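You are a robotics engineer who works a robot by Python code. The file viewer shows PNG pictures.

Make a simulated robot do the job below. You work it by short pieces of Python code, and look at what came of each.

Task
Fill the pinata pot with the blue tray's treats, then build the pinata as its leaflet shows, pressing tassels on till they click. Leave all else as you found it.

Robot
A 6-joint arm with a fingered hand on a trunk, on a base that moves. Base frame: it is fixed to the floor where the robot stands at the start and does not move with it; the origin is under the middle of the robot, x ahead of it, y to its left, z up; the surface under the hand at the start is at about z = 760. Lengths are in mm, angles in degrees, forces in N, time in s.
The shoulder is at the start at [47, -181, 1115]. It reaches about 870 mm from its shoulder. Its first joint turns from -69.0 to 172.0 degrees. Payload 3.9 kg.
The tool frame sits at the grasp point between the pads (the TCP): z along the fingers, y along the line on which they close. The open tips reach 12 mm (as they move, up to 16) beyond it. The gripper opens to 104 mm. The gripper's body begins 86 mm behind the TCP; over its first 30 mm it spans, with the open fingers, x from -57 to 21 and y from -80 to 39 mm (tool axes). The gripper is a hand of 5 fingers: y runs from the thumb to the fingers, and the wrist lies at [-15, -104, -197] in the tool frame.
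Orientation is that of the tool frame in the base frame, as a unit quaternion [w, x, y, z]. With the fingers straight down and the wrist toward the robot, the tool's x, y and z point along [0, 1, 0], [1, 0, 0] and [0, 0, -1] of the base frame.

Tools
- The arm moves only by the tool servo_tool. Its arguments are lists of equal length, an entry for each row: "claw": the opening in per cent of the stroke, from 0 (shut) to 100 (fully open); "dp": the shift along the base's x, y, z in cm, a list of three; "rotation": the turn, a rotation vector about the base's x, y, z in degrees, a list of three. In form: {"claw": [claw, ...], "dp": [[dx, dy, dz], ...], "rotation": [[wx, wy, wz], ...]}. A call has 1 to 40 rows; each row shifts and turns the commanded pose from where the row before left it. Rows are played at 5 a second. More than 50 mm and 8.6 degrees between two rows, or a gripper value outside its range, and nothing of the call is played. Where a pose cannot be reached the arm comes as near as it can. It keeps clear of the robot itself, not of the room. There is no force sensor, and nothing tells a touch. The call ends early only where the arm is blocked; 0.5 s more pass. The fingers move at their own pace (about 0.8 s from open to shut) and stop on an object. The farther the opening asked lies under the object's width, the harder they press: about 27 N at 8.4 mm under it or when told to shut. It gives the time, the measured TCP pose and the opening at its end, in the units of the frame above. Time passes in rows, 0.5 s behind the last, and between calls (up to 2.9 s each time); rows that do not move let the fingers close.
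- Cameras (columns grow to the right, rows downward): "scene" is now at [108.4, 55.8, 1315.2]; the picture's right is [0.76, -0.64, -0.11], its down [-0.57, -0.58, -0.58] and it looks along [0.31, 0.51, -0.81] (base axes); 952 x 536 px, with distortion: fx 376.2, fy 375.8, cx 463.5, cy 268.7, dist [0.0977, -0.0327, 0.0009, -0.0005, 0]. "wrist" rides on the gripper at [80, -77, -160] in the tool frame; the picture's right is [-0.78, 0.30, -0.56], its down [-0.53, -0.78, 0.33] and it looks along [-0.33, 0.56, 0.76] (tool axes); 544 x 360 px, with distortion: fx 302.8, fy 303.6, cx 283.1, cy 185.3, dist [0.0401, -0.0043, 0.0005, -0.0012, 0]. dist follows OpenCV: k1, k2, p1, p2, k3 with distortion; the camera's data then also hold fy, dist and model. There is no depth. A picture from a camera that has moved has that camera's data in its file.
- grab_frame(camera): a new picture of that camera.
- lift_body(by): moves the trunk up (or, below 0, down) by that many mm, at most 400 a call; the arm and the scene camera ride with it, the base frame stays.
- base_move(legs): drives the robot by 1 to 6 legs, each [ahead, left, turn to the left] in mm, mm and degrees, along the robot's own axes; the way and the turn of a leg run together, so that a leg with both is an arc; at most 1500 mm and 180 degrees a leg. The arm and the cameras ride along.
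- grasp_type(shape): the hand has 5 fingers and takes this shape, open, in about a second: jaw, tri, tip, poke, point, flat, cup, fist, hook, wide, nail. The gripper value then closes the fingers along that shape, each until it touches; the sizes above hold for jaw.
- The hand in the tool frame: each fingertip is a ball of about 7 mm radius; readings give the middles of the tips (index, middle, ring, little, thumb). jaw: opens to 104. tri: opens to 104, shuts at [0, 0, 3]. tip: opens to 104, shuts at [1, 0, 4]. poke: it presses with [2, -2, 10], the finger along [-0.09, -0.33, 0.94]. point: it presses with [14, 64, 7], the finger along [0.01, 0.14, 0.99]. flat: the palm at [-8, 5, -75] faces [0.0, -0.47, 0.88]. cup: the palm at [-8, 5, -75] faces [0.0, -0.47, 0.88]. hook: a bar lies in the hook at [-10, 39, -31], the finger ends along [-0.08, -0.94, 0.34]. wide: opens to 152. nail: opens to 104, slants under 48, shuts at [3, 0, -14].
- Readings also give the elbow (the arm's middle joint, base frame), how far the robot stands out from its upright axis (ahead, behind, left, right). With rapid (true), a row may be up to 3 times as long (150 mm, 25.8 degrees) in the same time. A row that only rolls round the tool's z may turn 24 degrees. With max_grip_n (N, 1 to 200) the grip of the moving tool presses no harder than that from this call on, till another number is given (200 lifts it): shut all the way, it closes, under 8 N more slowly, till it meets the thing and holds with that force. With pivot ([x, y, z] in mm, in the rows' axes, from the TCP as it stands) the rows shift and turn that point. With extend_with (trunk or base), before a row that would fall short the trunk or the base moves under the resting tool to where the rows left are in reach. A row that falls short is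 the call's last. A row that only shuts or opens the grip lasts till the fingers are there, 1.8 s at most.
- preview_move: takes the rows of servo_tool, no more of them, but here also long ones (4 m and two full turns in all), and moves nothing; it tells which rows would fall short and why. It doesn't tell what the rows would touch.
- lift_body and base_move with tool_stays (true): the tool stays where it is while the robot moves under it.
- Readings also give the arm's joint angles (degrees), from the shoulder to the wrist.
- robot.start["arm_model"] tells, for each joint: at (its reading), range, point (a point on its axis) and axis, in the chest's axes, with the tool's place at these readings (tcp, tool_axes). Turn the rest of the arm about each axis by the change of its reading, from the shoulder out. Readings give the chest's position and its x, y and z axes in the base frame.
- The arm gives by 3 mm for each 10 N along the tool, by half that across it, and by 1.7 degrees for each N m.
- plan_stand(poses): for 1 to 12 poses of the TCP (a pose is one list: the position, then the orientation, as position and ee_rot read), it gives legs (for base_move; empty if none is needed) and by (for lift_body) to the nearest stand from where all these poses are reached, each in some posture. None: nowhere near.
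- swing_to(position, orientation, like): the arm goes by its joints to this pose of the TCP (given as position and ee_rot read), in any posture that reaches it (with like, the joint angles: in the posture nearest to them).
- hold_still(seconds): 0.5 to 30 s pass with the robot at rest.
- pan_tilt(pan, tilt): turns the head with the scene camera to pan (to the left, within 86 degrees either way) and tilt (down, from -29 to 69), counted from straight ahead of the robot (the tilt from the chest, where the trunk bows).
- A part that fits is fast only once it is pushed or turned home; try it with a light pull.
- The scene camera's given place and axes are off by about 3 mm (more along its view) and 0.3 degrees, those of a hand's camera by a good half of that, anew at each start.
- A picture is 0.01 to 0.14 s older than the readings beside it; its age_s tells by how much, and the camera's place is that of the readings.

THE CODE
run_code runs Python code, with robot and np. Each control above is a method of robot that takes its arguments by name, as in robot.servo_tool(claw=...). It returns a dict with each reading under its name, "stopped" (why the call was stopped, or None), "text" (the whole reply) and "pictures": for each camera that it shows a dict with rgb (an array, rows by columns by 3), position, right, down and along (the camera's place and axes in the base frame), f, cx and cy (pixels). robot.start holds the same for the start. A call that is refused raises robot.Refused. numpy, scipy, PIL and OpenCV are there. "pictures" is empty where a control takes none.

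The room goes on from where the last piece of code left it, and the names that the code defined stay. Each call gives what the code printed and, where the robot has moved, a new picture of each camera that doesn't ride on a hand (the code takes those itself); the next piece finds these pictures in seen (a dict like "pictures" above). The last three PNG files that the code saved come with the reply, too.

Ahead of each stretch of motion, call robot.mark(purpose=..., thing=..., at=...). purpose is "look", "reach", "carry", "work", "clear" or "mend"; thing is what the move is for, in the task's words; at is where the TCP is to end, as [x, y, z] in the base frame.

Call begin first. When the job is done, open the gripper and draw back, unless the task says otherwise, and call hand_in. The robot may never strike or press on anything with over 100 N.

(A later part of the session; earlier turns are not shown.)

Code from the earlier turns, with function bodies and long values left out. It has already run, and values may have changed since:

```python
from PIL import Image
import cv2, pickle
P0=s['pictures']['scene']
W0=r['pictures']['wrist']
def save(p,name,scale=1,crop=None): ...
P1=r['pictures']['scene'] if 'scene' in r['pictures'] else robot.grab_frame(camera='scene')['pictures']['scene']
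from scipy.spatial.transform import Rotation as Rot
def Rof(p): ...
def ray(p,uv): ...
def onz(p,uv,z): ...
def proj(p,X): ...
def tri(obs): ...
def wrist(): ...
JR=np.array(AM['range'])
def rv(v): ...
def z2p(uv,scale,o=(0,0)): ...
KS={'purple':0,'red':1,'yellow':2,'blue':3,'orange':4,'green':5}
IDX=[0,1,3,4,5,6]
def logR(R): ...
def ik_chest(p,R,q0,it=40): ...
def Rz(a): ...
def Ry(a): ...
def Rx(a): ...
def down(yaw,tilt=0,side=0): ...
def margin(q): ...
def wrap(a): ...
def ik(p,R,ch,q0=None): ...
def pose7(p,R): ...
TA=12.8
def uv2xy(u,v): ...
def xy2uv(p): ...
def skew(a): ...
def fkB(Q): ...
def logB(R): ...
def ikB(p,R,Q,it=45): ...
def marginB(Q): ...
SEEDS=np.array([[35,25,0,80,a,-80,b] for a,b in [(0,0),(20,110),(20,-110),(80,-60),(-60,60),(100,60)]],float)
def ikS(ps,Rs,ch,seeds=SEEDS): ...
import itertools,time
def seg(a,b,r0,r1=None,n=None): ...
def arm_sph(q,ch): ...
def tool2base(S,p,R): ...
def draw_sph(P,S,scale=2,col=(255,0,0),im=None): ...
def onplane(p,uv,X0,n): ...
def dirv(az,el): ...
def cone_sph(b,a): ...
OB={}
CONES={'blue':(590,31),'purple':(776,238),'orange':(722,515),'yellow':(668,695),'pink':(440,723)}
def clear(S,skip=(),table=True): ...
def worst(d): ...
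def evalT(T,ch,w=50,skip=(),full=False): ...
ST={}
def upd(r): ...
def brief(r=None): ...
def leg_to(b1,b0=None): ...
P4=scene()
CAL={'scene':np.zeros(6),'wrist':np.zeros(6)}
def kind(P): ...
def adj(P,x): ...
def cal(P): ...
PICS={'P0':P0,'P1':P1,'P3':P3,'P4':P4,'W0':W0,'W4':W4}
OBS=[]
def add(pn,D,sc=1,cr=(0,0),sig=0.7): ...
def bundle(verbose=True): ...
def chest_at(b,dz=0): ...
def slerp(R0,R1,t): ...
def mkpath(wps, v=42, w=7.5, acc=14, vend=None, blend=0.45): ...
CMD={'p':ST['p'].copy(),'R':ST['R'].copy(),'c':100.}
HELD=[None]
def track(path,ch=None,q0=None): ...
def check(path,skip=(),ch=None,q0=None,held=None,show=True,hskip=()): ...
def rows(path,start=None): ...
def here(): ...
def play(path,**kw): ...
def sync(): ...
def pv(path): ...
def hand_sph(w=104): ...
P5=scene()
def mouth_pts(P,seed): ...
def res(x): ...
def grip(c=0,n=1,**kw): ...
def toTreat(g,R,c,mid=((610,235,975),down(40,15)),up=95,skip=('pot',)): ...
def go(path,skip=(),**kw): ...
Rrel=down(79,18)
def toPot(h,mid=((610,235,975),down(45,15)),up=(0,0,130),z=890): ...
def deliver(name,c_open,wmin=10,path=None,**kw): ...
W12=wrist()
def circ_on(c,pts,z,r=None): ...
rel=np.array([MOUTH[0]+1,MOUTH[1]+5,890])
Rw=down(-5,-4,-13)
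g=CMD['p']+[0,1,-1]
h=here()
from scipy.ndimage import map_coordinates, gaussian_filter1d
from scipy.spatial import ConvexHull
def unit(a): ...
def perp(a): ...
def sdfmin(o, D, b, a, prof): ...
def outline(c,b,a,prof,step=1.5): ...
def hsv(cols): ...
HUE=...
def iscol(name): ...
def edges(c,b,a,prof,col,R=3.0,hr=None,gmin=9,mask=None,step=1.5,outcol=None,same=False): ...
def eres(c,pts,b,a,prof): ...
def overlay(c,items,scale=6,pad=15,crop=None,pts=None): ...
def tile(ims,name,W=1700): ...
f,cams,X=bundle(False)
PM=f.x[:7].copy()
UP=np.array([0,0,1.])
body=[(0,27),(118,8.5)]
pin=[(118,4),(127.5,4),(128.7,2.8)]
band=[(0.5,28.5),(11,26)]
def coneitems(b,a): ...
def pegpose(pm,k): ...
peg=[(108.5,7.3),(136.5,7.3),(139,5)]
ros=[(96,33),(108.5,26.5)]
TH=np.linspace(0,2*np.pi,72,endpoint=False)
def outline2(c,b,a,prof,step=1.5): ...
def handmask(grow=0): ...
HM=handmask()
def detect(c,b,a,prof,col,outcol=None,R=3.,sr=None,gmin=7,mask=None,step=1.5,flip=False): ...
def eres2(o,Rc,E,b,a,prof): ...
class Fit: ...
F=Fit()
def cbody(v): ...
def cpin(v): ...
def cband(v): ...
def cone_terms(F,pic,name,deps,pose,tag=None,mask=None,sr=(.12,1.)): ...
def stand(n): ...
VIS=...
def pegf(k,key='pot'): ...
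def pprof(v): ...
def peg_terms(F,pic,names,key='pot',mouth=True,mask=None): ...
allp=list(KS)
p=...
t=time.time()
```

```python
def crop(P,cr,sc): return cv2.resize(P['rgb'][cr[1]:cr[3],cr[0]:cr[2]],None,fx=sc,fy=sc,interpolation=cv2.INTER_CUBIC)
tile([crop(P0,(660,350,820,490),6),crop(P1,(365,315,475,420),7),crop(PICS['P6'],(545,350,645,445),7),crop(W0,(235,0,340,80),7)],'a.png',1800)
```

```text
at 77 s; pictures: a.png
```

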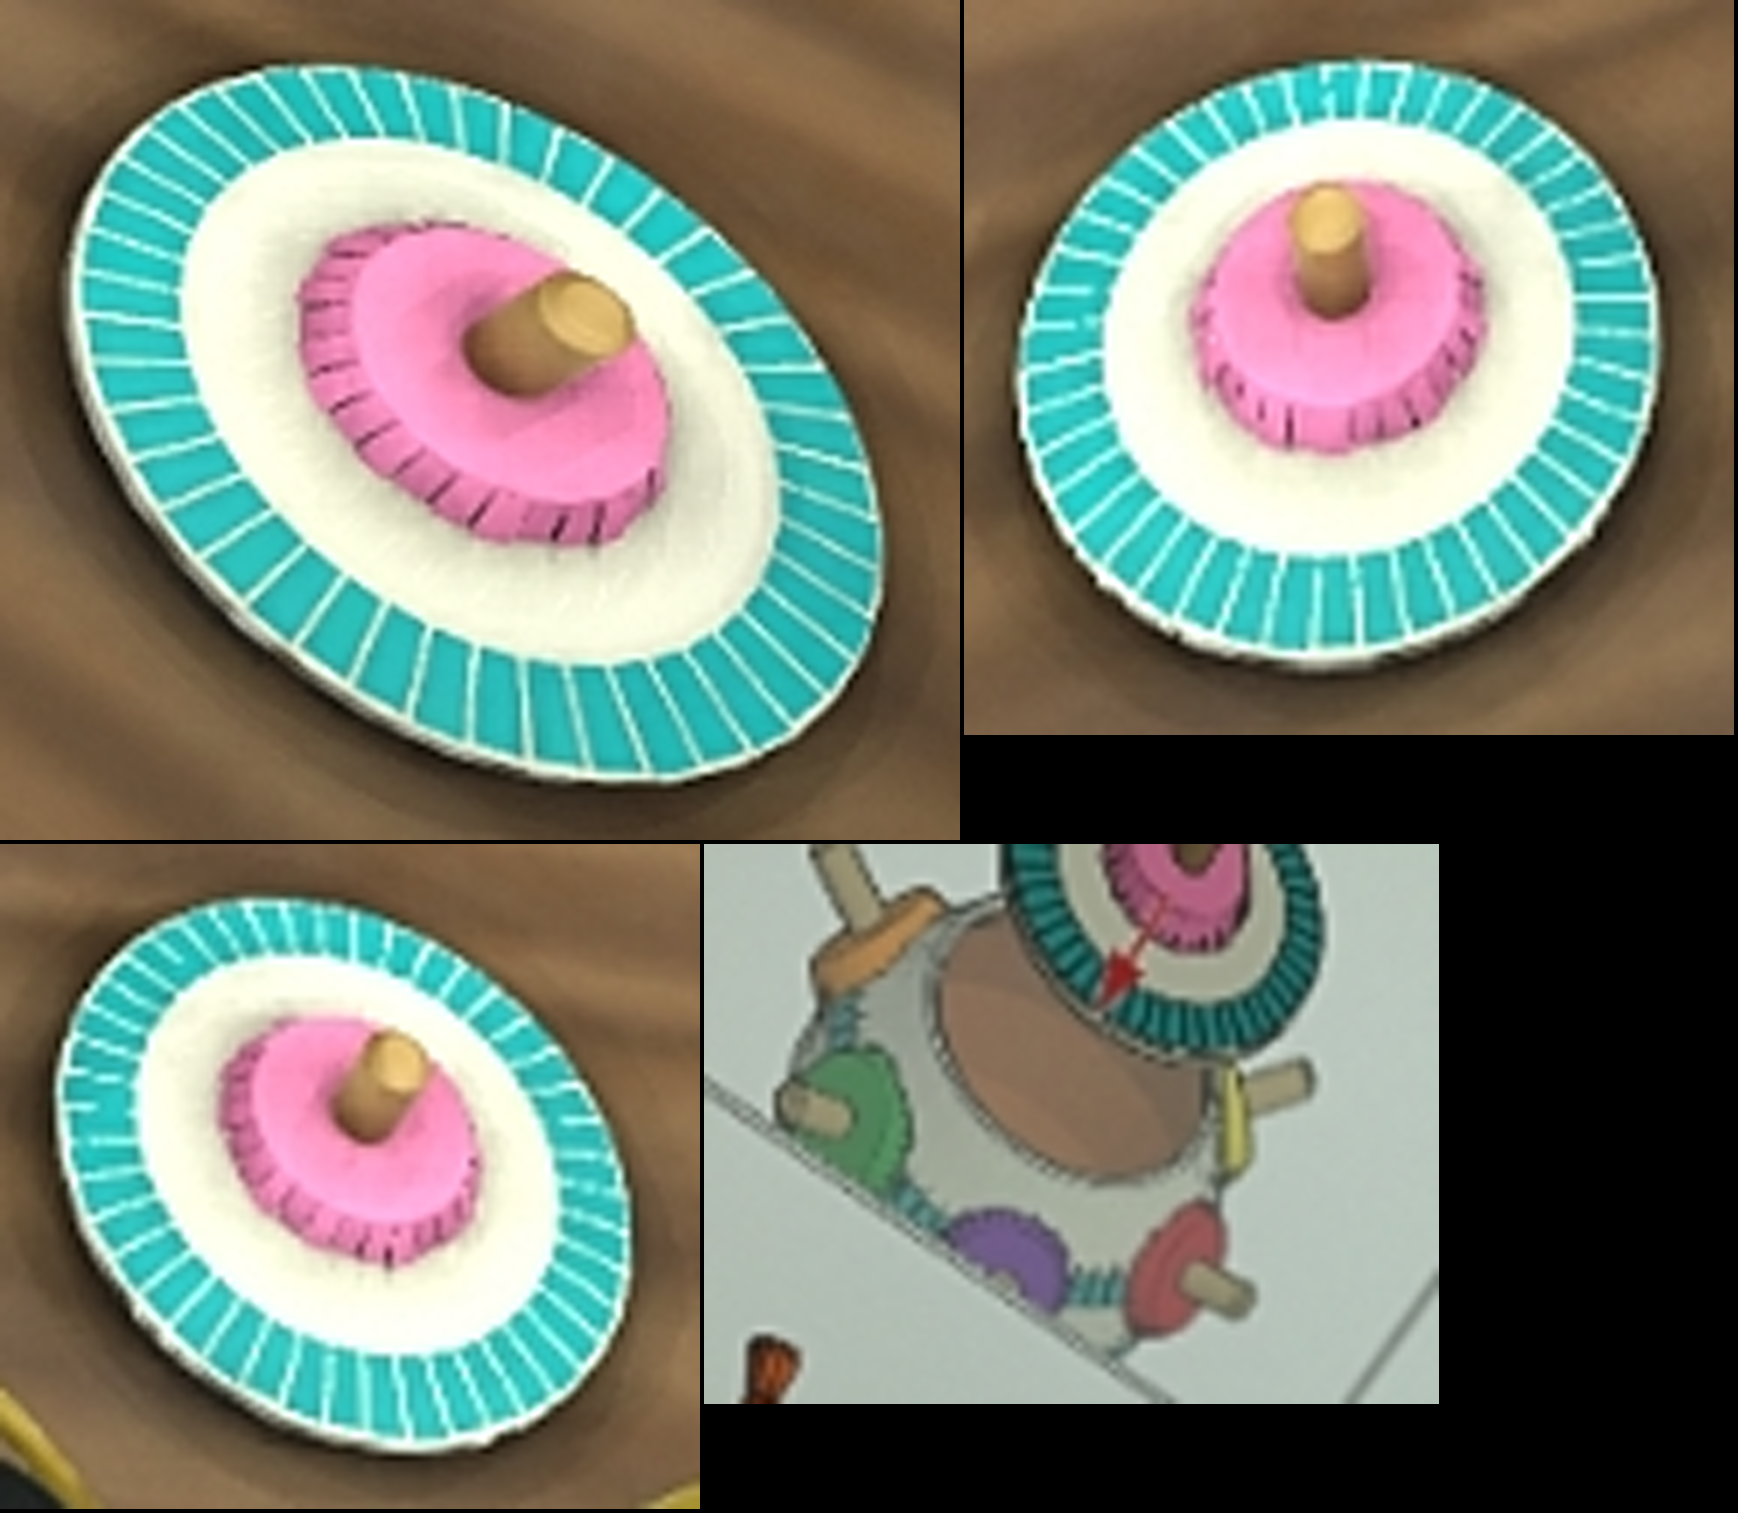

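```python
HUE['teal']=(178,14,.35)
F.par('lid',[411,-19,778],8);F.par('ls',[47.5,68.5,12,45],[4,4,3,3])
def lid_terms(F,pic,deps,pose,tag='lid',mask=None,peg=True):
    F.term(pic,deps+['ls'],lambda v:(*pose(v),[(0,v['ls'][0])]),'white',tag,outcol='teal',step=2,mask=mask)
    if peg: F.term(pic,deps+['ls','ps'],lambda v:(*pose(v),[(v['ls'][2],v['ps'][0]),(v['ls'][2]+v['ps'][2]-v['ps'][1]-2.5,v['ps'][0]),(v['ls'][2]+v['ps'][2]-v['ps'][1],v['ps'][0]-2.3)]),'wood',tag,step=1,mask=mask)
n0=len(F.T)
for p in ('P0','P1','P6'): lid_terms(F,p,['lid'],lambda v:(v['lid'],UP))
for R_ in (6,4,2): F.detect(R_,F.T[n0:]);F.solve(3,['lid','ls'],F.T[n0:])
F.solve(2);F.show('lid','ls','pot','scene','wrist')
tile([F.view(p,['lid'],6,pad=25) for p in ('P0','P1','P6')],'a.png',1900)
```

```text
lid [413.51, -19.63, 781.57] +- [0.96, 0.41, 1.86]
ls [51.9, 68.5, 15.01, 45.0] +- [0.27, 4.0, 0.54, 3.0]
pot [437.27, 380.0, 830.02, 223.03] +- [0.53, 0.49, 1.14, 0.06]
scene [-1.61, -0.3, -6.19, -0.1, 0.06, 0.03] +- [0.52, 0.77, 0.71, 0.05, 0.06, 0.06]
wrist [-1.81, 1.82, 2.44, -0.18, -0.1, 0.13] +- [0.66, 0.43, 0.75, 0.05, 0.05, 0.05]
at 77 s; pictures: a.png
```

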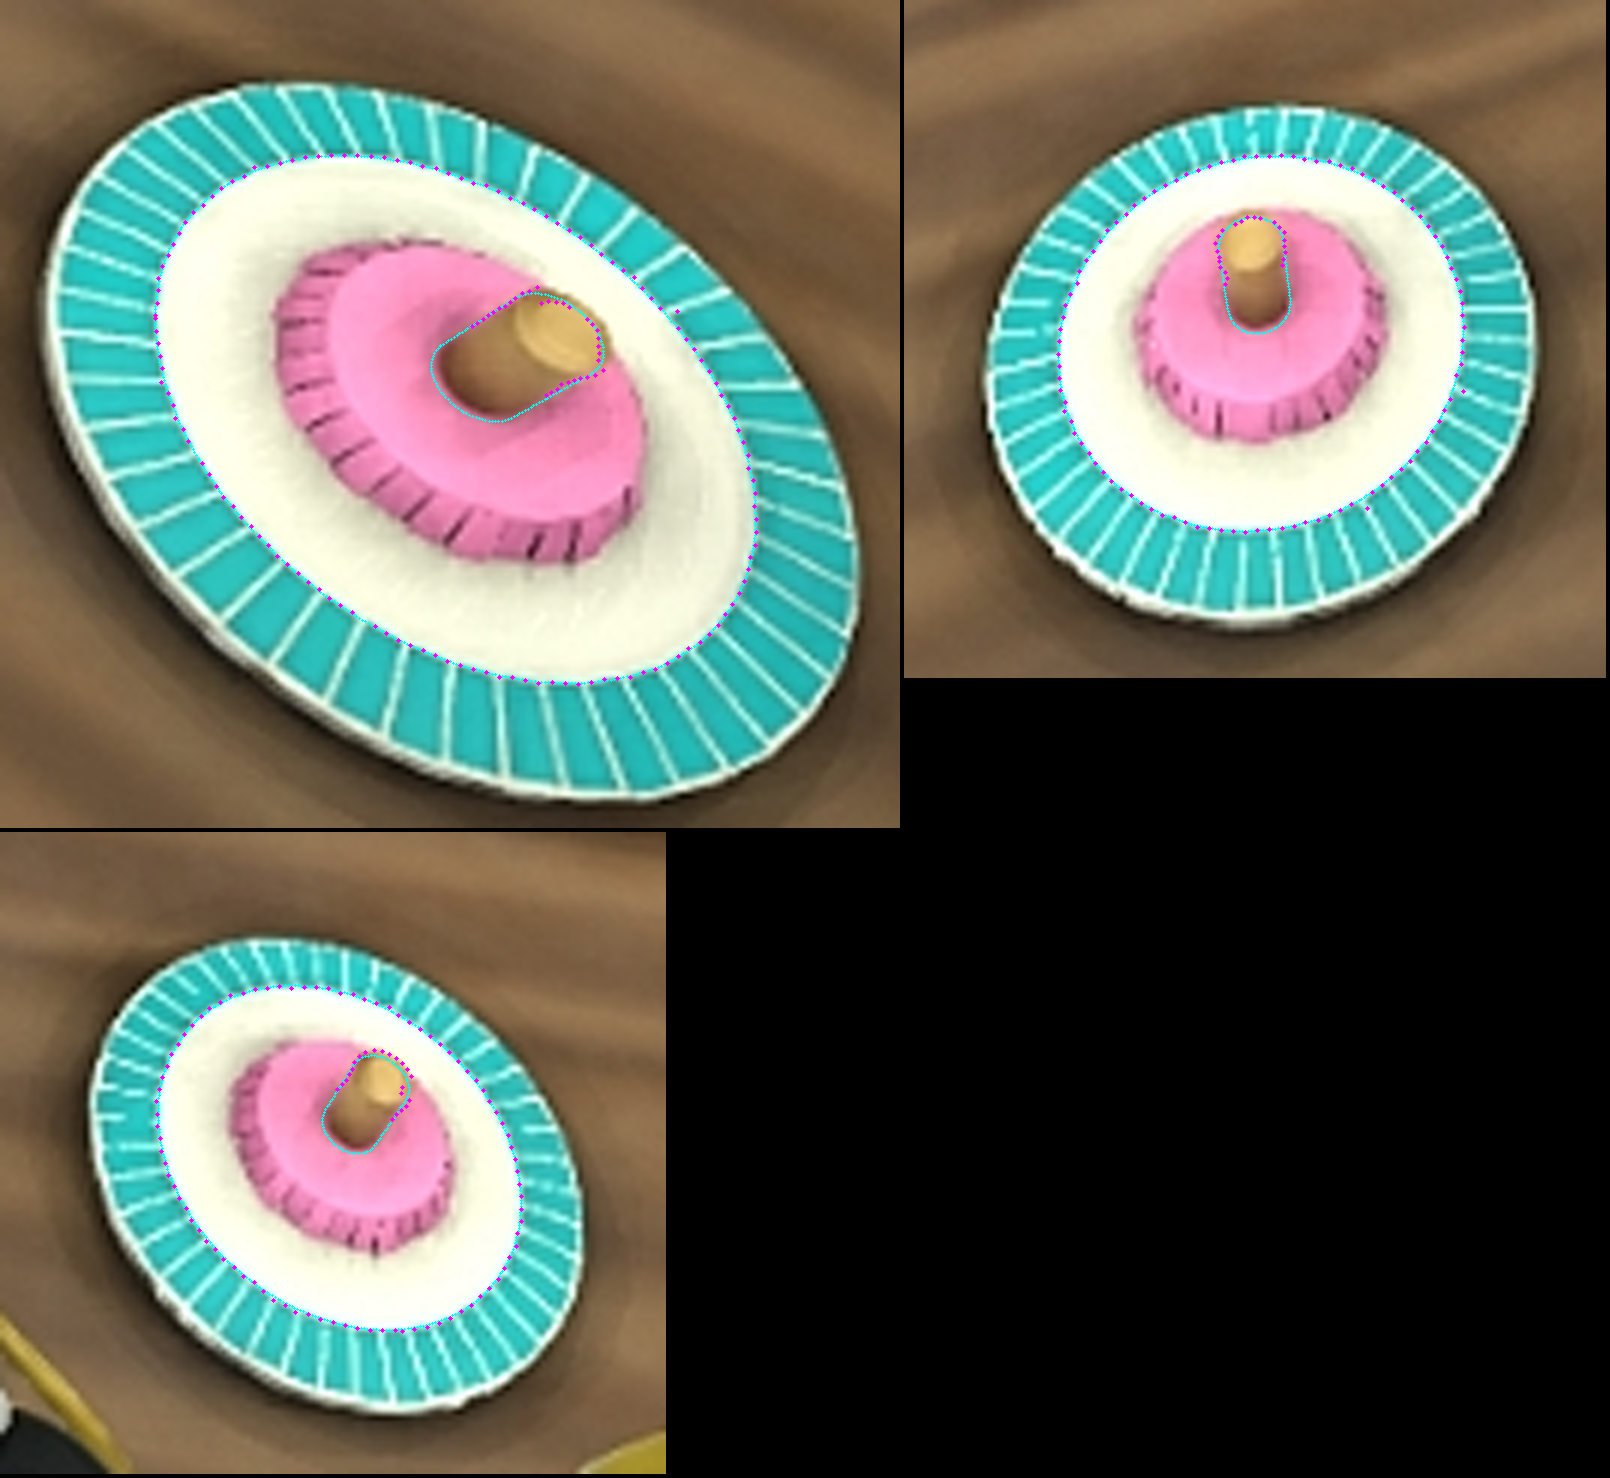

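```python
from scipy.ndimage import distance_transform_edt
c3,c4,c0,c1=[F.cam(n) for n in ('P3','P4','P0','P1')]
for n,o in {'green corner':[(c3,z2p((765,745),2)),(c4,z2p((97,787),2)),(c0,(246,196))],'green back':[(c3,z2p((1150,553),2)),(c4,z2p((497,333),2)),(c0,(440,58))]}.items():
    Xg=tri(o);print(n,Xg,xy2uv(Xg[0]))
for n,c,uv in [('brown leg L',c4,z2p((605,985),2)),('green leg',c4,z2p((497,971),2)),('brown leg L',c0,(406,373)),('brown leg R',c1,z2p((1168,880),2)),('steel leg',c1,z2p((1252,838),2))]:
    Xg=onz(c,uv,0);print(n,Xg,xy2uv(Xg))
for n,c,uv in [('FL',c4,z2p((263,830),2)),('front',c4,z2p((1200,968),2)),('front',c1,z2p((1300,707),2)),('BL',c4,z2p((589,377),2)),('back',c4,z2p((1250,443),2)),('back',F.cam('W14'),z2p((10,826),3)),('BR',F.cam('W14'),z2p((895,185),3))]:
    Xg=onz(c,uv,761.5);print(n,Xg,xy2uv(Xg))
print('leaflet TL',F.v['xTL'],xy2uv(F.v['xTL']),'TR',F.v['xTR'],xy2uv(F.v['xTR']),'BL',xy2uv(F.v['xBL']))
c14=F.cam('W14');print('gusset foot',onz(F.cam('W13'),z2p((1010,380),3),763),onz(F.cam('W13'),z2p((1117,108),3),763))
print('TL from W14',tri([(c14,z2p((1520,85),3)),(c4,z2p((1336,370),2)),(c1,z2p((28,300),6,(390,60)))]))
```

```text
green corner (array([ 89.7, 777. , 847.7]), [array([ 1. , -1.6]), array([ 3.3, -3. ]), array([-2.9,  3.3])]) [259.6 737.8]
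green back (array([725.2, 989.9, 799.5]), [array([0.5, 0.2]), array([ 0.6, -0.8]), array([-1.2,  0.6])]) [926.5 804.6]
brown leg L [152.  673.8   0. ] [297.5 623.4]
green leg [111.3 848.4   0. ] [296.5 802.7]
brown leg L [155.6 673.6   0. ] [301.  622.4]
brown leg R [ 429.1 -520.1    0. ] [ 303.2 -602.3]
steel leg [ 466.  -688.9    0. ] [ 301.8 -775. ]
FL [106.9 712.6 761.5] [262.1 671.2]
front [279.5 -51.5 761.5] [ 261.1 -112.2]
front [ 366.8 -393.8  761.5] [ 270.4 -465.3]
BL [724.6 858.1 761.5] [896.7 676.2]
back [933.4 -34.3 761.5] [ 902.6 -240.2]
back [887.8 165.4 761.5] [902.3 -35.4]
BR [1024.  -430.   761.5] [ 903.3 -646.1]
leaflet TL [ 723.3  -39.3 1025.1] [ 696.6 -198.6] TR [ 801.4 -451.9 1024.6] [ 681.3 -618.3] BL [ 545.8 -193.2]
gusset foot [ 769.8 -116.   763. ] [ 816.  -369.1  763. ]
TL from W14 (array([ 724.3,  -39.5, 1024.2]), [array([ 0.4, -1.2]), array([-0.2,  0.1]), array([0.1, 0.2])])
at 77 s; pictures: none, as the robot has not moved
```

```python
for z in (100,200,300):
    A=onz(c0,[(410,487),(440,460),(478,438),(523,438),(562,462),(595,500),(622,535)],z)[:,:2]-[-.3,-1.4]
    B=onz(c4,z2p([(735,1070),(915,958),(995,943),(1075,975),(1130,1035)],2),z);B=((B-[-21.2,72.1,0])@Rz(47.9))[:,:2]
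    C_=onz(c1,z2p([(935,1052),(1015,1032),(1095,1040),(1135,1070)],2),z)[:,:2]
    print(z,A.round().tolist(),B.round().tolist(),C_.round().tolist())
tile([crop(P0,(300,420,660,536),3),crop(P4,(340,440,700,536),3),crop(P1,(380,490,600,536),3)],'a.png',1200)
```

```text
100 [[-24.0, 350.0], [81.0, 346.0], [202.0, 315.0], [302.0, 228.0], [340.0, 115.0], [338.0, 3.0], [329.0, -82.0]] [[339.0, 112.0], [343.0, -176.0], [304.0, -298.0], [213.0, -386.0], [115.0, -415.0]] [[271.0, -89.0], [270.0, -199.0], [241.0, -302.0], [202.0, -342.0]]
200 [[-13.0, 326.0], [83.0, 322.0], [194.0, 294.0], [286.0, 214.0], [321.0, 110.0], [319.0, 8.0], [311.0, -71.0]] [[320.0, 101.0], [324.0, -165.0], [288.0, -278.0], [203.0, -360.0], [113.0, -387.0]] [[260.0, -84.0], [259.0, -185.0], [233.0, -279.0], [196.0, -316.0]]
300 [[-3.0, 301.0], [85.0, 298.0], [186.0, 273.0], [270.0, 200.0], [302.0, 105.0], [300.0, 12.0], [293.0, -60.0]] [[301.0, 89.0], [305.0, -155.0], [271.0, -259.0], [193.0, -334.0], [110.0, -359.0]] [[249.0, -78.0], [249.0, -170.0], [225.0, -256.0], [191.0, -289.0]]
at 77 s; pictures: a.png
```

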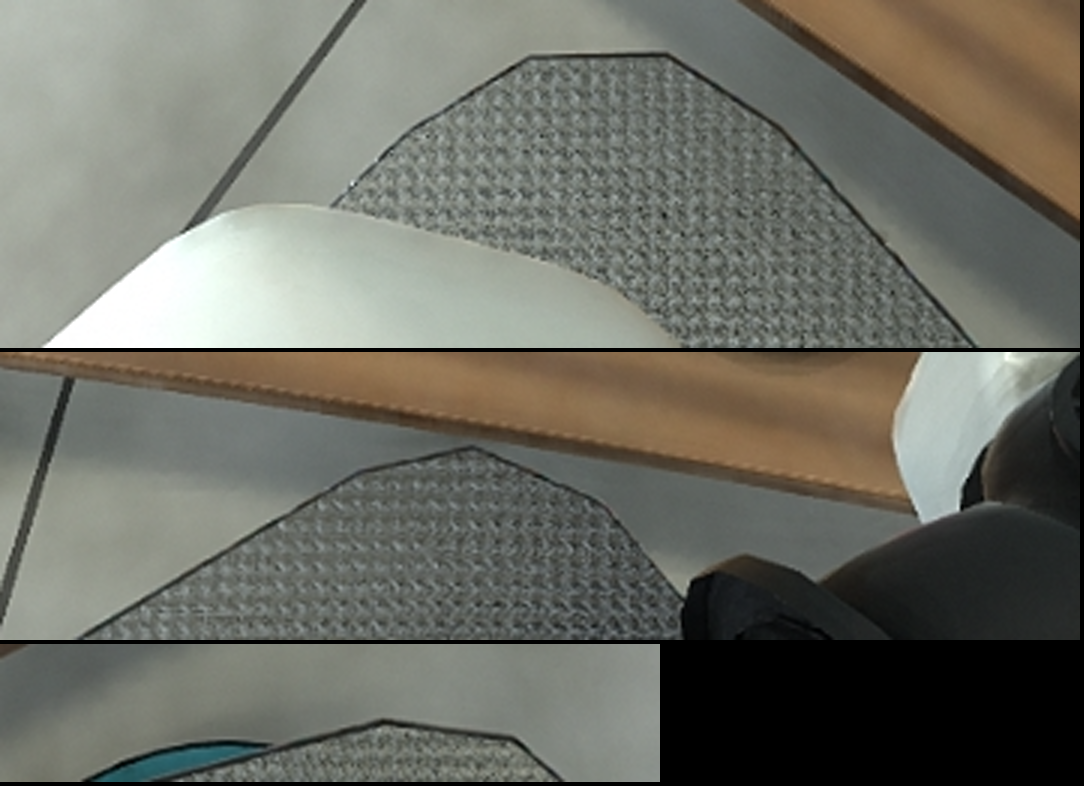

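```python
TZ=761.8
def potc(): return F.v[POTK[0]][:3].copy()
POTK=['pot']
def pax(n): return UP.copy() if n=='pink' else dirv(F.v[POTK[0]][3]+60*KS[n],F.v['el'][0])
def pseat(n): return potc()+(UP*107 if n=='pink' else pax(n)*108)
def cone_sph(b,a): b=np.array(b,float);a=np.array(a,float);return np.vstack([seg(b+a*16,b+a*114,26.5,9,12),seg(b+a*120,b+a*126,5,5,2)])
def tas_sph(b,a): return seg(b+a*8,b+a*44,11,20,5)
TLp,TRp,BLp=F.v['xTL'].copy(),F.v['xTR'].copy(),np.array([576,-68,762.]);BRp=BLp+(TRp-TLp)
def quad(a,b,c,d,r_=4,st=9):
    n=int(max(np.linalg.norm(d-a),np.linalg.norm(c-b))/st)+2;m=int(max(np.linalg.norm(b-a),np.linalg.norm(c-d))/st)+2
    return np.vstack([seg(a+(d-a)*t,b+(c-b)*t,r_,n=m) for t in np.linspace(0,1,n)])
LEAF=[quad(BLp,BRp,TRp,TLp)]
for t in (0.19,0.8):
    a=BLp+(BRp-BLp)*t;top=a+(TLp-BLp)*0.72;foot=a+unit((TLp-BLp)*[1,1,0])*182;LEAF.append(quad(a,foot,top,top))
LEAF=np.vstack(LEAF)
WORLD={'lid':'table','cones':{n:'table' for n in CONES},'tas':{}}
TASP={'purple':(457.8,-233.9),'pink':(476.3,-311.6),'red':(409.1,-285.5),'yellow':(495,-390),'blue':(513,-468),'orange':(427.5,-363.5),'green':(446,-441.5)}
TMAP={'pink':'red','blue':'orange','yellow':'purple','red':'green','purple':'yellow','green':'pink','orange':'blue'}
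def build(W=None):
    W=W or WORLD;O={'leaflet':LEAF};pc=potc()
    O['pot']=np.array([[*(pc+[0,0,-2]),101]]);O['rim']=np.array([[pc[0]+62*np.cos(a),pc[1]+62*np.sin(a),912,11] for a in np.linspace(0,2*np.pi,50)])
    for n in KS:
        e1,e2=perp(pax(n));O['peg_'+n]=np.vstack([seg(pseat(n),pseat(n)+pax(n)*26,8.5)]+[[*(pseat(n)-pax(n)*8+22*(np.cos(a)*e1+np.sin(a)*e2)),9] for a in np.linspace(0,6.28,14)])
    if W['lid'] is not None:
        l=F.v['lid'] if W['lid']=='table' else pc+[0,0,92]
        O['lid']=np.vstack([seg(l+[0,0,15],l+[0,0,41],8.5),[[*(l+[0,0,-15]),30]]]+[[*(l+[r_*np.cos(a),r_*np.sin(a),-4]),7] for r_ in (45,65) for a in np.linspace(0,6.28,40)])
    for n,st in W['cones'].items():
        if st=='table': O['cone_'+n]=cone_sph(np.r_[F.v['c_'+n],TZ],UP)
        elif st=='on': O['cone_'+n]=cone_sph(pseat(n),pax(n))
    for cn,tn in TMAP.items():
        st=W['tas'].get(tn,'table')
        if st=='table': O['tas_'+tn]=tas_sph(np.r_[TASP[tn],766],UP)
        elif st=='on': O['tas_'+tn]=tas_sph(pseat(cn)+pax(cn)*119,pax(cn))
    return O
def clear(S,skip=(),table=True):
    out={}
    for n,O in OB.items():
        if n in skip: continue
        if np.linalg.norm(S[:,:3].mean(0)-O[:,:3].mean(0))>900: continue
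        out[n]=(np.linalg.norm(S[:,None,:3]-O[None,:,:3],axis=2)-S[:,None,3]-O[None,:,3]).min()
    U=S[:,:3]@Rz(TA);du=np.maximum(260-U[:,0],0)
    out['wall']=(903-U[:,0]-S[:,3]).min()
    out['green table']=(np.sqrt(du**2+np.maximum(U[:,2]-850,0)**2+np.maximum(735-U[:,1],0)**2)-S[:,3]).min()
    if table: out['table']=(np.hypot(du,np.maximum(U[:,2]-TZ,0))-S[:,3]).min()
    return out
G0=np.array([100,-600,740.]);GS=8.;GN=(115,195,62)
def sdfgrid(O,skip=()):
    D=np.full(GN,150.,'f4');ax=[G0[i]+GS*np.arange(GN[i]) for i in range(3)]
    for n,A in O.items():
        if n in skip: continue
        if n=='leaflet' and 'leafD' in globals(): D=np.minimum(D,leafD);continue
        Dn=np.full(GN,150.,'f4')
        for s_ in A:
            sl=[slice(max(0,int((s_[i]-s_[3]-130-G0[i])/GS)),max(0,int((s_[i]+s_[3]+130-G0[i])/GS)+1)) for i in range(3)]
            d=np.sqrt((ax[0][sl[0],None,None]-s_[0])**2+(ax[1][None,sl[1],None]-s_[1])**2+(ax[2][None,None,sl[2]]-s_[2])**2)-s_[3]
            Dn[tuple(sl)]=np.minimum(Dn[tuple(sl)],d)
        if n=='leaflet': globals()['leafD']=Dn
        D=np.minimum(D,Dn)
    return D
def sdf(D,Xs):
    sh=Xs.shape[:-1];Xf=Xs.reshape(-1,3);d=map_coordinates(D,((Xf-G0)/GS).T,order=1,mode='constant',cval=150.)
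    U=Xf@Rz(TA);du=np.maximum(260-U[:,0],0)
    return np.minimum.reduce([d,903-U[:,0],np.hypot(du,np.maximum(U[:,2]-TZ,0)),np.sqrt(du**2+np.maximum(U[:,2]-850,0)**2+np.maximum(735-U[:,1],0)**2)]).reshape(sh)
def toolR(a,phi,th):
    # tool frame for an object axis a (base to tip): roll phi about it, tilt th about the closing line (th>0: camera toward the object's base)
    a=unit(a);e1=np.array([1.,0,0]) if a[2]>0.8 else -UP;e1=unit(e1-a*(e1@a));e2=np.cross(a,e1)
    y=np.cos(np.radians(phi))*e1+np.sin(np.radians(phi))*e2;z=-a
    return np.array([np.cross(y,z),y,z]).T@Ry(-th)
def chestB(B):
    h=np.radians(B[:,2]);Rb=Rot.from_rotvec(np.c_[0*h,0*h,h]).as_matrix();dz=B[:,3]
    c=np.c_[B[:,:2],0*h]+np.einsum('nij,nj->ni',Rb,np.c_[9.5-0.242*dz,-2.3+0*dz,1118.8+1.015*dz])
    return c,Rb@Rot.from_rotvec(np.c_[0*h,-np.radians(8.2-0.0527*dz),0*h]).as_matrix()
def armB(Q,c,C):
    _,_,P,A=fkB(Q);P=np.einsum('nij,nkj->nki',C,P)+c[:,None];A=np.einsum('nij,nkj->nki',C,A);S,E,W=P[:,1],P[:,3],P[:,5];Fp=W-62*A[:,5]
    pts=[S+(E-S)*t for t in (.35,.55,.7,.85,1)]+[E+(Fp-E)*t for t in (.12,.25,.38,.5,.6,.7,.8,.9,1)]+[Fp-15*A[:,5],W-31*A[:,5],W,W-45*A[:,6]]
    return np.stack(pts,1),np.array([60,60,60,60,60,57,54,50,45,42,42,42,44,46,46,46,46,46.])
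def evalB(B,p,R,D,Q0=None,w=50,it=30):
    c,C=chestB(B);pc=np.einsum('nji,nj->ni',C,p-c);Rc=C.transpose(0,2,1)@R
    if Q0 is None:
        m=len(SEEDS);Q,e=ikB(np.repeat(pc,m,0),np.repeat(Rc,m,0),np.tile(SEEDS,(len(B),1)),it);sc=np.where(e<2,marginB(Q),-e).reshape(-1,m);k=sc.argmax(1);i=np.arange(len(B));Q=Q.reshape(-1,m,7)[i,k];mg=sc[i,k]
    else: Q,e=ikB(pc,Rc,Q0,it);mg=np.where(e<2,marginB(Q),-e)
    mg=np.minimum(mg,np.where(mg>0,np.abs(Q[:,5])-8,1e3))
    A,ra=armB(Q,c,C);ca=(sdf(D,A)-ra).min(1);H=hand_sph(w);ch_=(sdf(D,np.einsum('nij,kj->nki',R,H[:,:3])+p[:,None])-H[:,3]).min(1)
    return Q,mg,ca,ch_
LEGS=np.array([[152,674],[429,-520],[111,848],[466,-689.]])
def legclear(B): return np.linalg.norm(B[:,None,:2]-LEGS[None],axis=2).min(1)-360
def mkB(U): return np.c_[(np.c_[U[:,:2],0*U[:,0]]@Rz(TA).T)[:,:2],U[:,2:4]]
def search(tasks,lo,hi,n=500,gens=7,seed=0,pen=None,verbose=True,x0=None):
    # x=(u,v,heading,dz,extra...) ; tasks: list of (fn(x)->list of (p,R), D, w)
    rg=np.random.default_rng(seed);lo,hi=np.array(lo,float),np.array(hi,float);Xs=lo+(hi-lo)*rg.random((n*2,len(lo)));best=None
    if x0 is not None: Xs[0]=x0
    for g in range(gens):
        B=mkB(Xs);sc=np.minimum(legclear(B)*2+25,100);info=[];tot=0
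        for fn,D,w in tasks:
            PR=[fn(x) for x in Xs];Q=None
            for j in range(len(PR[0])):
                Q,mg,ca,ch_=evalB(B,np.array([a[j][0] for a in PR]),np.array([a[j][1] for a in PR]),D,Q,w);s_=np.minimum.reduce([mg,(ca-10)*0.7,ch_*1.5]);sc=np.minimum(sc,s_);tot=tot+np.minimum(s_,35)+np.minimum(mg,30)*.5;info.append((Q.copy(),mg,ca,ch_))
        sc=np.minimum(sc,28)+0.3*tot/len(info)
        if pen: sc=sc-np.array([pen(x) for x in Xs])
        o=np.argsort(-sc);best=(Xs[o[0]].copy(),sc[o[0]],[(a[0][o[0]],*[float(b[o[0]].round()) for b in a[1:]]) for a in info]);el=Xs[o[:20]]
        Xs=np.clip(np.vstack([el,el[rg.integers(0,20,n//2)]+rg.normal(size=(n//2,len(lo)))*(hi-lo)*0.13*0.7**g]),lo,hi)
    if verbose:
        print('x',best[0].round().tolist(),'score',round(best[1],1))
        for a in best[2]: print('     q',a[0].round().astype(int).tolist(),'margin,arm,hand',a[1:])
    return best
JR[1,0]=-6
OB=build();t=time.time();D1=sdfgrid(OB,('lid',));print(time.time()-t)
lidg=F.v['lid']+[0,0,29];lidp=potc()+[0,0,92+29]
def fpick(x): R=toolR(UP,x[5],x[4]);return [(lidg,R),(lidg+[0,0,110],R)]
def fput(x): R=toolR(UP,x[6],x[4]);return [(lidp,R),(lidp+[0,0,55],R)]
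cur=np.r_[xy2uv(ST['b']),ST['b'][2],110]
b=search([(fpick,D1,40),(fput,D1,40)],[-150,-150,0,0,-30,-90,-40],[30,350,70,225,45,90,130],pen=lambda x:0.05*abs(x[4]));print(time.time()-t,cur)
```

```text
0.7832305431365967
x [-145.0, 347.0, 44.0, 221.0, 3.0, -60.0, 53.0] score 34.6
     q [-3, 45, 0, 66, 10, -72, 99] margin,arm,hand (43.0, 90.0, 37.0)
     q [-26, 73, 0, 91, 36, -77, 117] margin,arm,hand (38.0, 90.0, 108.0)
     q [25, 28, 0, 87, 33, -72, -12] margin,arm,hand (34.0, 90.0, 14.0)
     q [27, 31, 0, 93, 35, -79, -9] margin,arm,hand (36.0, 90.0, 68.0)
14.177182674407959 [ -4.7  75.   47.9 110. ]
at 77 s; pictures: none, as the robot has not moved
```

```python
HG=82.
def world(done,held=None,tas={}):
    return {'lid':'on','cones':{n:('on' if n in done else None if n==held else 'table') for n in CONES},'tas':tas}
def cone_tasks(n,done,i_th=4,i_pick=5,i_put=6):
    O=build(world(done,n));D=sdfgrid(O);g=np.r_[F.v['c_'+n],TZ+HG];s0=pseat(n)+pax(n)*HG
    def fpick(x): R=toolR(UP,x[i_pick],x[i_th]);return [(g,R),(g+[0,0,90],R)]
    def fput(x): R=toolR(pax(n),x[i_put],x[i_th]);return [(s0,R),(s0+pax(n)*65,R)]
    return [(fpick,D,56),(fput,D,50)]
order=['orange','yellow','blue','red','green','purple','pink'];RES={}
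for i,n in enumerate(order):
    t=time.time();print(n)
    RES[n]=search(cone_tasks(n,order[:i]),[-200,-450,-20,0,-20,-130,-180],[40,900,100,225,65,150,180],n=400,gens=7,pen=lambda x:0.03*abs(x[4]-30))
```

```text
orange
x [-83.0, 552.0, 58.0, 87.0, 48.0, 69.0, -50.0] score 29.0
     q [33, 48, 0, 35, 45, -27, -72] margin,arm,hand (19.0, 54.0, 15.0)
     q [26, 55, 0, 54, 40, -39, -55] margin,arm,hand (31.0, 86.0, 43.0)
     q [-10, 30, 0, 119, 130, 94, 124] margin,arm,hand (21.0, 90.0, 41.0)
     q [-2, 18, 0, 118, 121, 91, 113] margin,arm,hand (24.0, 89.0, 78.0)
yellow
x [-21.0, 294.0, 58.0, 50.0, 45.0, 108.0, 87.0] score 32.0
     q [51, 18, 0, 37, 35, -44, -90] margin,arm,hand (23.0, 47.0, 66.0)
     q [52, 19, 0, 51, 30, -57, -81] margin,arm,hand (25.0, 56.0, 77.0)
     q [-11, 87, 0, 76, 124, -64, -30] margin,arm,hand (40.0, 90.0, 41.0)
     q [31, 66, 0, 53, 88, -94, -34] margin,arm,hand (21.0, 90.0, 100.0)
blue
x [-11.0, 376.0, 57.0, 107.0, 59.0, -37.0, 16.0] score 11.7
     q [-1, 53, 0, 49, -1, -96, 47] margin,arm,hand (19.0, 22.0, 53.0)
     q [-26, 76, 0, 72, 32, -105, 59] margin,arm,hand (10.0, 67.0, 53.0)
     q [40, 15, 0, 60, -19, -108, -59] margin,arm,hand (7.0, 66.0, 41.0)
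     q [58, 14, 0, 32, -22, -96, -57] margin,arm,hand (18.0, 90.0, 100.0)
red
x [2.0, -426.0, 83.0, 63.0, -13.0, 70.0, -74.0] score 9.1
     q [15, 74, 0, 24, 103, -70, -53] margin,arm,hand (10.0, 16.0, 7.0)
     q [-34, 96, 0, 33, 156, -64, -53] margin,arm,hand (8.0, 48.0, 7.0)
     q [47, 29, 0, 38, -112, 88, 18] margin,arm,hand (24.0, 90.0, 44.0)
     q [36, 37, 0, 57, -103, 92, 27] margin,arm,hand (23.0, 50.0, 61.0)
green
x [-49.0, -160.0, 100.0, 57.0, 29.0, -5.0, -63.0] score -18.6
     q [-20, 70, 0, 14, 54, -51, 36] margin,arm,hand (-15.0, -2.0, -10.0)
     q [-64, 84, 0, 18, 99, -51, 35] margin,arm,hand (-14.0, 19.0, -10.0)
     q [18, 2, 0, 95, 114, 80, 126] margin,arm,hand (8.0, 90.0, 43.0)
     q [24, -6, 0, 90, 105, 80, 125] margin,arm,hand (-5.0, 90.0, 102.0)
purple
x [27.0, 35.0, 59.0, 190.0, 43.0, 102.0, -40.0] score 36.2
     q [25, 35, 0, 57, 58, -35, -91] margin,arm,hand (27.0, 86.0, 66.0)
     q [21, 41, 0, 74, 51, -44, -73] margin,arm,hand (36.0, 90.0, 73.0)
     q [-30, 18, 0, 106, -85, 36, -42] margin,arm,hand (24.0, 90.0, 41.0)
     q [-41, 18, 0, 116, -85, 33, -43] margin,arm,hand (24.0, 90.0, 101.0)
pink
x [-148.0, 886.0, 29.0, 51.0, 39.0, 72.0, 6.0] score 42.7
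     q [22, 31, 0, 80, 38, -58, -63] margin,arm,hand (37.0, 89.0, 58.0)
     q [28, 35, 0, 86, 38, -69, -58] margin,arm,hand (41.0, 90.0, 106.0)
     q [37, 54, 0, 62, 9, -72, -16] margin,arm,hand (43.0, 90.0, 42.0)
     q [50, 52, 0, 59, 5, -77, -23] margin,arm,hand (38.0, 90.0, 101.0)
at 77 s; pictures: none, as the robot has not moved
```

```python
lidg=F.v['lid']+[0,0,29];lidp=potc()+[0,0,92+29]
def fpick(x): R=toolR(UP,x[5],x[4]);return [(lidg,R),(lidg+[0,0,110],R)]
def fput(x): R=toolR(UP,x[6],x[4]);return [(lidp,R),(lidp+[0,0,55],R)]
for dz in (110,170):
    b=search([(fpick,D1,40),(fput,D1,40)],[-250,-150,0,dz,0,-90,-40],[30,400,70,dz,0,90,130],pen=lambda x:0.02*np.hypot(x[0]-cur[0],x[1]-cur[1]))
```

```text
x [-246.0, 246.0, 44.0, 110.0, 0.0, 73.0, 63.0] score 27.3
     q [7, 64, 0, 52, 98, -67, -71] margin,arm,hand (38.0, 90.0, 37.0)
     q [-13, 87, 0, 66, 125, -59, -65] margin,arm,hand (39.0, 90.0, 108.0)
     q [51, 21, 0, 59, 31, -81, -28] margin,arm,hand (27.0, 90.0, 13.0)
     q [55, 21, 0, 61, 31, -87, -26] margin,arm,hand (27.0, 90.0, 67.0)
x [-219.0, 193.0, 50.0, 170.0, 0.0, -43.0, 74.0] score 28.6
     q [-7, 45, 0, 83, 8, -79, 95] margin,arm,hand (36.0, 90.0, 37.0)
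     q [-27, 78, 0, 103, 36, -80, 117] margin,arm,hand (35.0, 90.0, 108.0)
     q [49, 22, 0, 56, 37, -76, -36] margin,arm,hand (28.0, 90.0, 13.0)
     q [52, 23, 0, 61, 37, -83, -33] margin,arm,hand (29.0, 90.0, 67.0)
at 77 s; pictures: none, as the robot has not moved
```

```python
CAL['scene']=F.v['scene'].copy();CAL['wrist']=F.v['wrist'].copy()
def sweep(b1,dz=0,n=12,held=None,show=True,state=None):
    p,R,q,ch,b0=state or (ST['p'],ST['R'],ST['q'],ST['ch'],ST['b']);held=HELD[0] if held is None else held
    S=np.vstack([arm_sph(q,ch),tool2base(hand_sph(ST['w']),p,R)]+([tool2base(held,p,R)] if held is not None else []));L=np.array(leg_to(b1,b0));o=[];lc=[]
    for t in np.linspace(0,1,n):
        th=np.radians(L[2]*t);V=np.array([[np.sin(th),-(1-np.cos(th))],[1-np.cos(th),np.sin(th)]])/th if abs(th)>1e-5 else np.eye(2)
        d=Rz(b0[2])@np.r_[V@L[:2]*t,0];B0=np.r_[b0[:2],0];S2=S.copy();S2[:,:3]=(S[:,:3]-B0)@Rz(L[2]*t).T+B0+d+[0,0,dz];o.append(worst(clear(S2)));lc.append((legclear((B0+d)[None])[0],xy2uv(B0+d)[0]))
    if show: print('sweep',min(o,key=lambda a:a[1]),'legs',round(min(a[0] for a in lc)),'max u',round(max(a[1] for a in lc)))
    return min(a[1] for a in o)
def drive(u,v,h,minc=25):
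    b1=(*uv2xy(u,v),h);assert sweep(b1)>minc
    r=upd(robot.base_move(legs=[leg_to(b1)]));sync();print('base',ST['b'],'uv',xy2uv(ST['b']),'p',ST['p'],'stopped',r['stopped'],'t',r['time_s'],'out',r['stands out']);return r
OB=build()
robot.mark(purpose='clear',thing='pinata pot',at=[500,350,1000])
h=here();go(mkpath([h,(h[0]+[0,0,70],down(77,20),36),((505,365,1005),down(68,14,8),40)]),('pot',))
W18=wrist();save(W18,'a.png',2)
robot.mark(purpose='reach',thing='lid',at=lidg.tolist())
drive(-232,240,44)
RL=down(66,0)
p=mkpath([here(),((370,200,975),down(62,8),40),(lidg+[-5,25,105],RL,40),(lidg+[0,0,60],RL,40)],vend=9);check(p);pv(p)
```

```text
rows 7 ikerr 0.0 at 0 margin 3.0 at 1 maxdq 7.0 qend [ 32.  10.   0. 111.  31. -92.  -4.] 
  near [((8, 0), 'hand_rim'), ((35, 0), 'hand_peg_blue'), ((35, 0), 'hand_peg_orange'), ((42, 0), 'hand_peg_red')]
t 79.8 p [ 505.4  364.5 1005.4] err [ 0.4 -0.5  0.4] [-0.1  0.3  0.1] w 39.1 q [ 32.  10.   0. 112.  31. -92.  -4.] stopped None
sweep ('pot', 62) legs 263 max u -5
base [-274.8  184.8   43.8] uv [-227.   241.1] p [ 266.   439.4 1005.6] stopped None t 82.5 out [625.0, 322.0, 284.0, 328.0]
rows 16 ikerr 132.7 at 13 margin 0.0 at 10 maxdq 64.0 qend [-40. 102.   0.  67. 164. -40. -82.] 
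  near [((36, 15), 'hand_lid')]
preview: would fall short: row 8, 9, 10, 11, 12, 13, 14 (row 8: the arm can't take that pose from this posture; short by 25.0 mm and 1.0 degrees; another posture of the arm reaches the last pose; with extend_with the robot looks for a place from which the rows are in reach)
fingertips at the last pose, as now bent (base frame): [[417.0, 7.0, 867.0], [433.0, 1.0, 867.0], [434.0, -37.0, 926.0], [444.0, -43.0, 933.0], [403.0, -47.0, 868.0]]
at 82 s; pictures: scene, a.png
```

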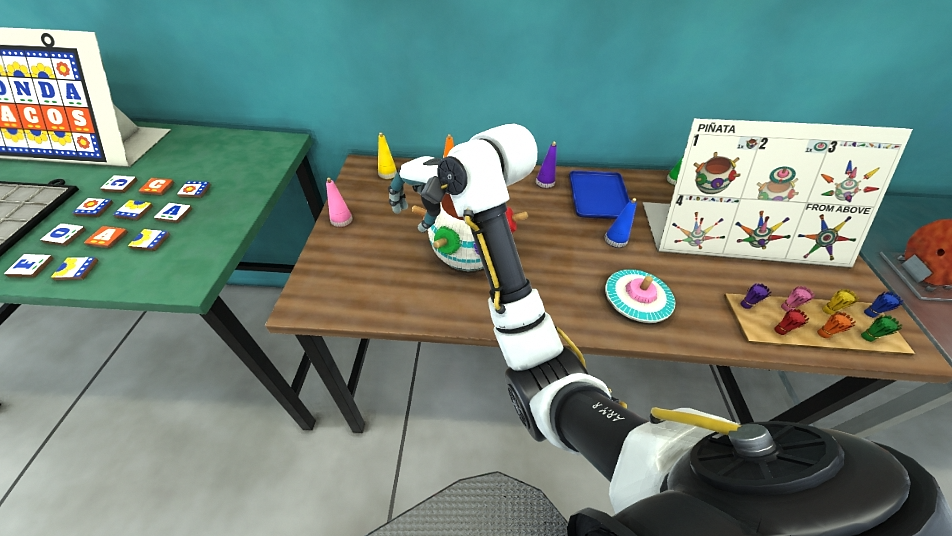

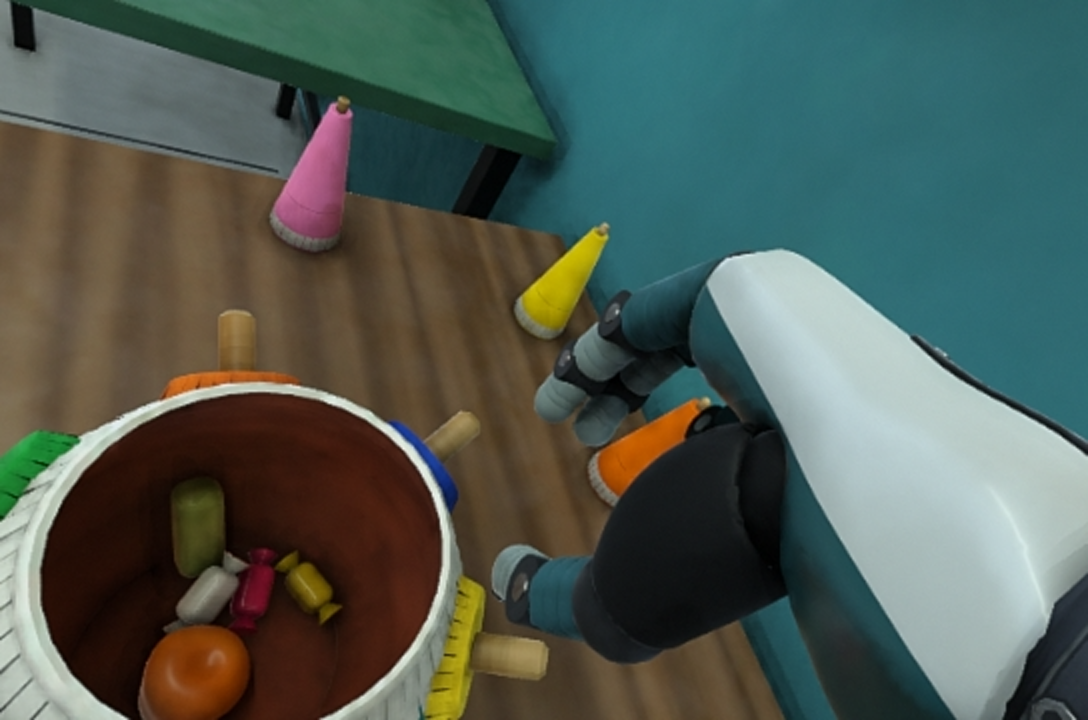

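```python
def ik1(p,R,q0=None,ch=None):
    c,C=ch or ST['ch'];Q,e=ikB((C.T@(np.array(p)-c))[None],(C.T@R)[None],np.array([ST['q'] if q0 is None else q0],float),80);return Q[0],e[0]
def fk1(q,ch=None):
    c,C=ch or ST['ch'];p,R,_,_=fkB(np.array([q],float));return c+C@p[0],C@R[0]
def jvia(qa,qb,ca,cb,n=4,bump=(0,0,0),ch=None):
    o=[]
    for t in np.linspace(0,1,n+2)[1:-1]:
        p,R=fk1(qa+(qb-qa)*t,ch);o.append((p+np.array(bump)*np.sin(np.pi*t),R,ca+(cb-ca)*min(1,t*1.5)))
    return o
for yaw in (20,35,50,66):
    R=down(yaw);Q,m=ikS([lidg+[0,0,60],lidg,lidp+[0,0,50],lidp],[R,R,down(63),down(63)],ST['ch']);print(yaw,Q.round().tolist(),m.round())
    p=mkpath([here()]+jvia(ST['q'],Q[0],40,40)+[(lidg+[0,0,60],R,40)]);check(p)
    print('  ',[a[0].round().tolist() for a in p[::3]])
```

```text
20 [[-20.0, 78.0, 0.0, 90.0, 60.0, -43.0, 34.0], [-51.0, 92.0, 0.0, 71.0, -46.0, 4.0, 157.0], [56.0, 20.0, 0.0, 69.0, 30.0, -90.0, -23.0], [52.0, 19.0, 0.0, 67.0, 30.0, -84.0, -24.0]] [-82.  -2.  25.  25.]
rows 16 ikerr 93.8 at 14 margin 17.0 at 0 maxdq 29.0 qend [-13.  69.   0.  93.  59. -48.  28.] 
  near [((-11, 6), 'hand_peg_purple'), ((10, 5), 'hand_pot'), ((11, 5), 'hand_rim'), ((25, 4), 'hand_peg_green'), ((30, 13), 'hand_lid'), ((41, 7), 'hand_peg_red'), ((44, 10), 'hand_table')]
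   [[269.0, 434.0, 1000.0], [301.0, 367.0, 932.0], [336.0, 269.0, 864.0], [368.0, 155.0, 826.0], [402.0, 37.0, 840.0], [414.0, -20.0, 871.0]]
35 [[-46.0, 107.0, 0.0, 73.0, 158.0, -20.0, -45.0], [-51.0, 88.0, 0.0, 75.0, -0.0, 10.0, 96.0], [56.0, 20.0, 0.0, 69.0, 30.0, -90.0, -23.0], [52.0, 19.0, 0.0, 67.0, 30.0, -84.0, -24.0]] [-34.  15.  25.  25.]
rows 18 ikerr 133.0 at 14 margin 0.0 at 14 maxdq 29.0 qend [-37.  98.   0.  77. 135. -22. -30.] 
  near [((3, 6), 'hand_peg_purple'), ((12, 10), 'hand_table'), ((18, 13), 'hand_lid'), ((30, 3), 'hand_peg_green'), ((32, 5), 'hand_pot'), ((35, 4), 'hand_rim')]
   [[266.0, 434.0, 998.0], [271.0, 375.0, 916.0], [273.0, 281.0, 834.0], [285.0, 164.0, 792.0], [333.0, 51.0, 803.0], [398.0, -10.0, 856.0]]
50 [[-21.0, 89.0, 0.0, 81.0, 122.0, -27.0, -40.0], [-27.0, 83.0, 0.0, 79.0, 115.0, -27.0, -38.0], [56.0, 20.0, 0.0, 69.0, 30.0, -90.0, -23.0], [52.0, 19.0, 0.0, 67.0, 30.0, -84.0, -24.0]] [-24.  39.  25.  25.]
rows 16 ikerr 77.6 at 14 margin 0.0 at 13 maxdq 39.0 qend [-30.  94.   0.  76. 137. -29. -49.] 
  near [((-11, 6), 'hand_peg_purple'), ((20, 5), 'hand_pot'), ((22, 4), 'hand_peg_green'), ((22, 4), 'hand_rim'), ((28, 13), 'hand_lid')]
   [[268.0, 434.0, 999.0], [290.0, 373.0, 921.0], [317.0, 273.0, 851.0], [356.0, 158.0, 829.0], [400.0, 43.0, 853.0], [414.0, -20.0, 871.0]]
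66 [[-36.0, 99.0, 0.0, 68.0, 158.0, -40.0, -77.0], [-8.0, 73.0, 0.0, 69.0, 111.0, -50.0, -59.0], [56.0, 20.0, 0.0, 69.0, 30.0, -90.0, -23.0], [52.0, 19.0, 0.0, 67.0, 30.0, -84.0, -24.0]] [ 6. 53. 25. 25.]
rows 18 ikerr 3.0 at 17 margin 1.0 at 16 maxdq 14.0 qend [-34.  98.   0.  69. 154. -40. -75.] 
  near [((3, 6), 'hand_peg_purple'), ((10, 10), 'hand_table'), ((26, 15), 'hand_lid'), ((32, 3), 'hand_peg_green'), ((34, 5), 'hand_pot'), ((38, 4), 'hand_rim')]
   [[266.0, 434.0, 998.0], [268.0, 377.0, 916.0], [268.0, 285.0, 834.0], [273.0, 171.0, 789.0], [311.0, 55.0, 800.0], [391.0, -9.0, 854.0]]
at 82 s; pictures: none, as the robot has not moved
```

```python
def sigB(Q):
    pp,RR,P,A=fkB(Q);J=np.concatenate([np.cross(A[:,IDX],P[:,5][:,None]-P[:,IDX]),200*A[:,IDX]],2);return np.linalg.svd(J,compute_uv=False)[:,-1]
print(sigB(np.array([ST['q'],[-36,99,0,68,158,-40,-77],[-8,73,0,69,111,-50,-59],[42,30,0,39,23,-36,0],[41,22,0,35,-30,-78,120],[20,38,0,91,13,-81,41],[52,19,0,67,30,-84,-24]],float)))
def evalB(B,p,R,D,Q0=None,w=50,it=30):
    c,C=chestB(B);pc=np.einsum('nji,nj->ni',C,p-c);Rc=C.transpose(0,2,1)@R
    if Q0 is None:
        m=len(SEEDS);Q,e=ikB(np.repeat(pc,m,0),np.repeat(Rc,m,0),np.tile(SEEDS,(len(B),1)),it);sc=np.where(e<2,marginB(Q)*np.where(Q[:,5]>0,.01,1),-e).reshape(-1,m);k=sc.argmax(1);i=np.arange(len(B));Q=Q.reshape(-1,m,7)[i,k];e=e.reshape(-1,m)[i,k]
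    else: Q,e=ikB(pc,Rc,Q0,it)
    mg=np.where(e<2,np.minimum.reduce([marginB(Q),sigB(Q)*0.55,-Q[:,5]-8]),-e)
    A,ra=armB(Q,c,C);ca=(sdf(D,A)-ra).min(1);H=hand_sph(w);ch_=(sdf(D,np.einsum('nij,kj->nki',R,H[:,:3])+p[:,None])-H[:,3]).min(1)
    return Q,mg,ca,ch_
def state_at(b1,st=None):
    p,R,q,ch,b0=st or (ST['p'],ST['R'],ST['q'],ST['ch'],ST['b']);T=Rz(b1[2]-b0[2]);B0=np.r_[b0[:2],0];B1=np.r_[b1[:2],0]
    return T@(p-B0)+B1,T@R,q,(T@(ch[0]-B0)+B1,T@ch[1]),np.array(b1,float)
for hd in (10,17,24):
  st=state_at((*ST['b'][:2],hd));print(hd,st[0])
  for yaw in (30,42):
    R=down(yaw);Q,m=ikS([lidg+[0,0,60],lidg,lidg+[10,60,190]],[R]*3,st[3]);print('  ',yaw,Q.round().tolist(),m.round(),sigB(Q).round())
```

```text
[122.7   1.8  48.2  50.2  60.4 111.2 100.6]
10 [ 316.2   95.5 1005.6]
   30 [[44.0, 15.0, 0.0, 66.0, 28.0, -76.0, -26.0], [43.0, 14.0, 0.0, 57.0, 29.0, -66.0, -30.0], [56.0, 9.0, 0.0, 72.0, 20.0, -91.0, -19.0]] [21. 20. 15.] [103.  88. 113.]
   42 [[48.0, 17.0, 0.0, 60.0, 36.0, -78.0, -40.0], [48.0, 16.0, 0.0, 50.0, 37.0, -69.0, -46.0], [58.0, 11.0, 0.0, 67.0, 29.0, -92.0, -30.0]] [23. 22. 17.] [ 89.  70. 102.]
17 [ 322.7  168.2 1005.6]
   30 [[36.0, 26.0, 0.0, 75.0, 35.0, -75.0, -19.0], [35.0, 24.0, 0.0, 67.0, 35.0, -67.0, -24.0], [50.0, 19.0, 0.0, 81.0, 27.0, -93.0, -13.0]] [32. 30. 22.] [111. 102. 116.]
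   42 [[40.0, 27.0, 0.0, 70.0, 43.0, -78.0, -33.0], [39.0, 25.0, 0.0, 61.0, 43.0, -70.0, -39.0], [52.0, 22.0, 0.0, 77.0, 35.0, -94.0, -24.0]] [33. 31. 21.] [101.  88. 108.]
24 [ 320.3  241.2 1005.6]
   30 [[26.0, 38.0, 0.0, 83.0, 44.0, -71.0, -11.0], [25.0, 35.0, 0.0, 75.0, 42.0, -64.0, -16.0], [42.0, 32.0, 0.0, 89.0, 36.0, -92.0, -5.0]] [44. 41. 23.] [109. 107. 110.]
   42 [[29.0, 40.0, 0.0, 78.0, 53.0, -74.0, -26.0], [29.0, 36.0, 0.0, 70.0, 51.0, -67.0, -32.0], [44.0, 34.0, 0.0, 85.0, 45.0, -92.0, -17.0]] [41. 42. 23.] [102.  96. 105.]
at 82 s; pictures: none, as the robot has not moved
```

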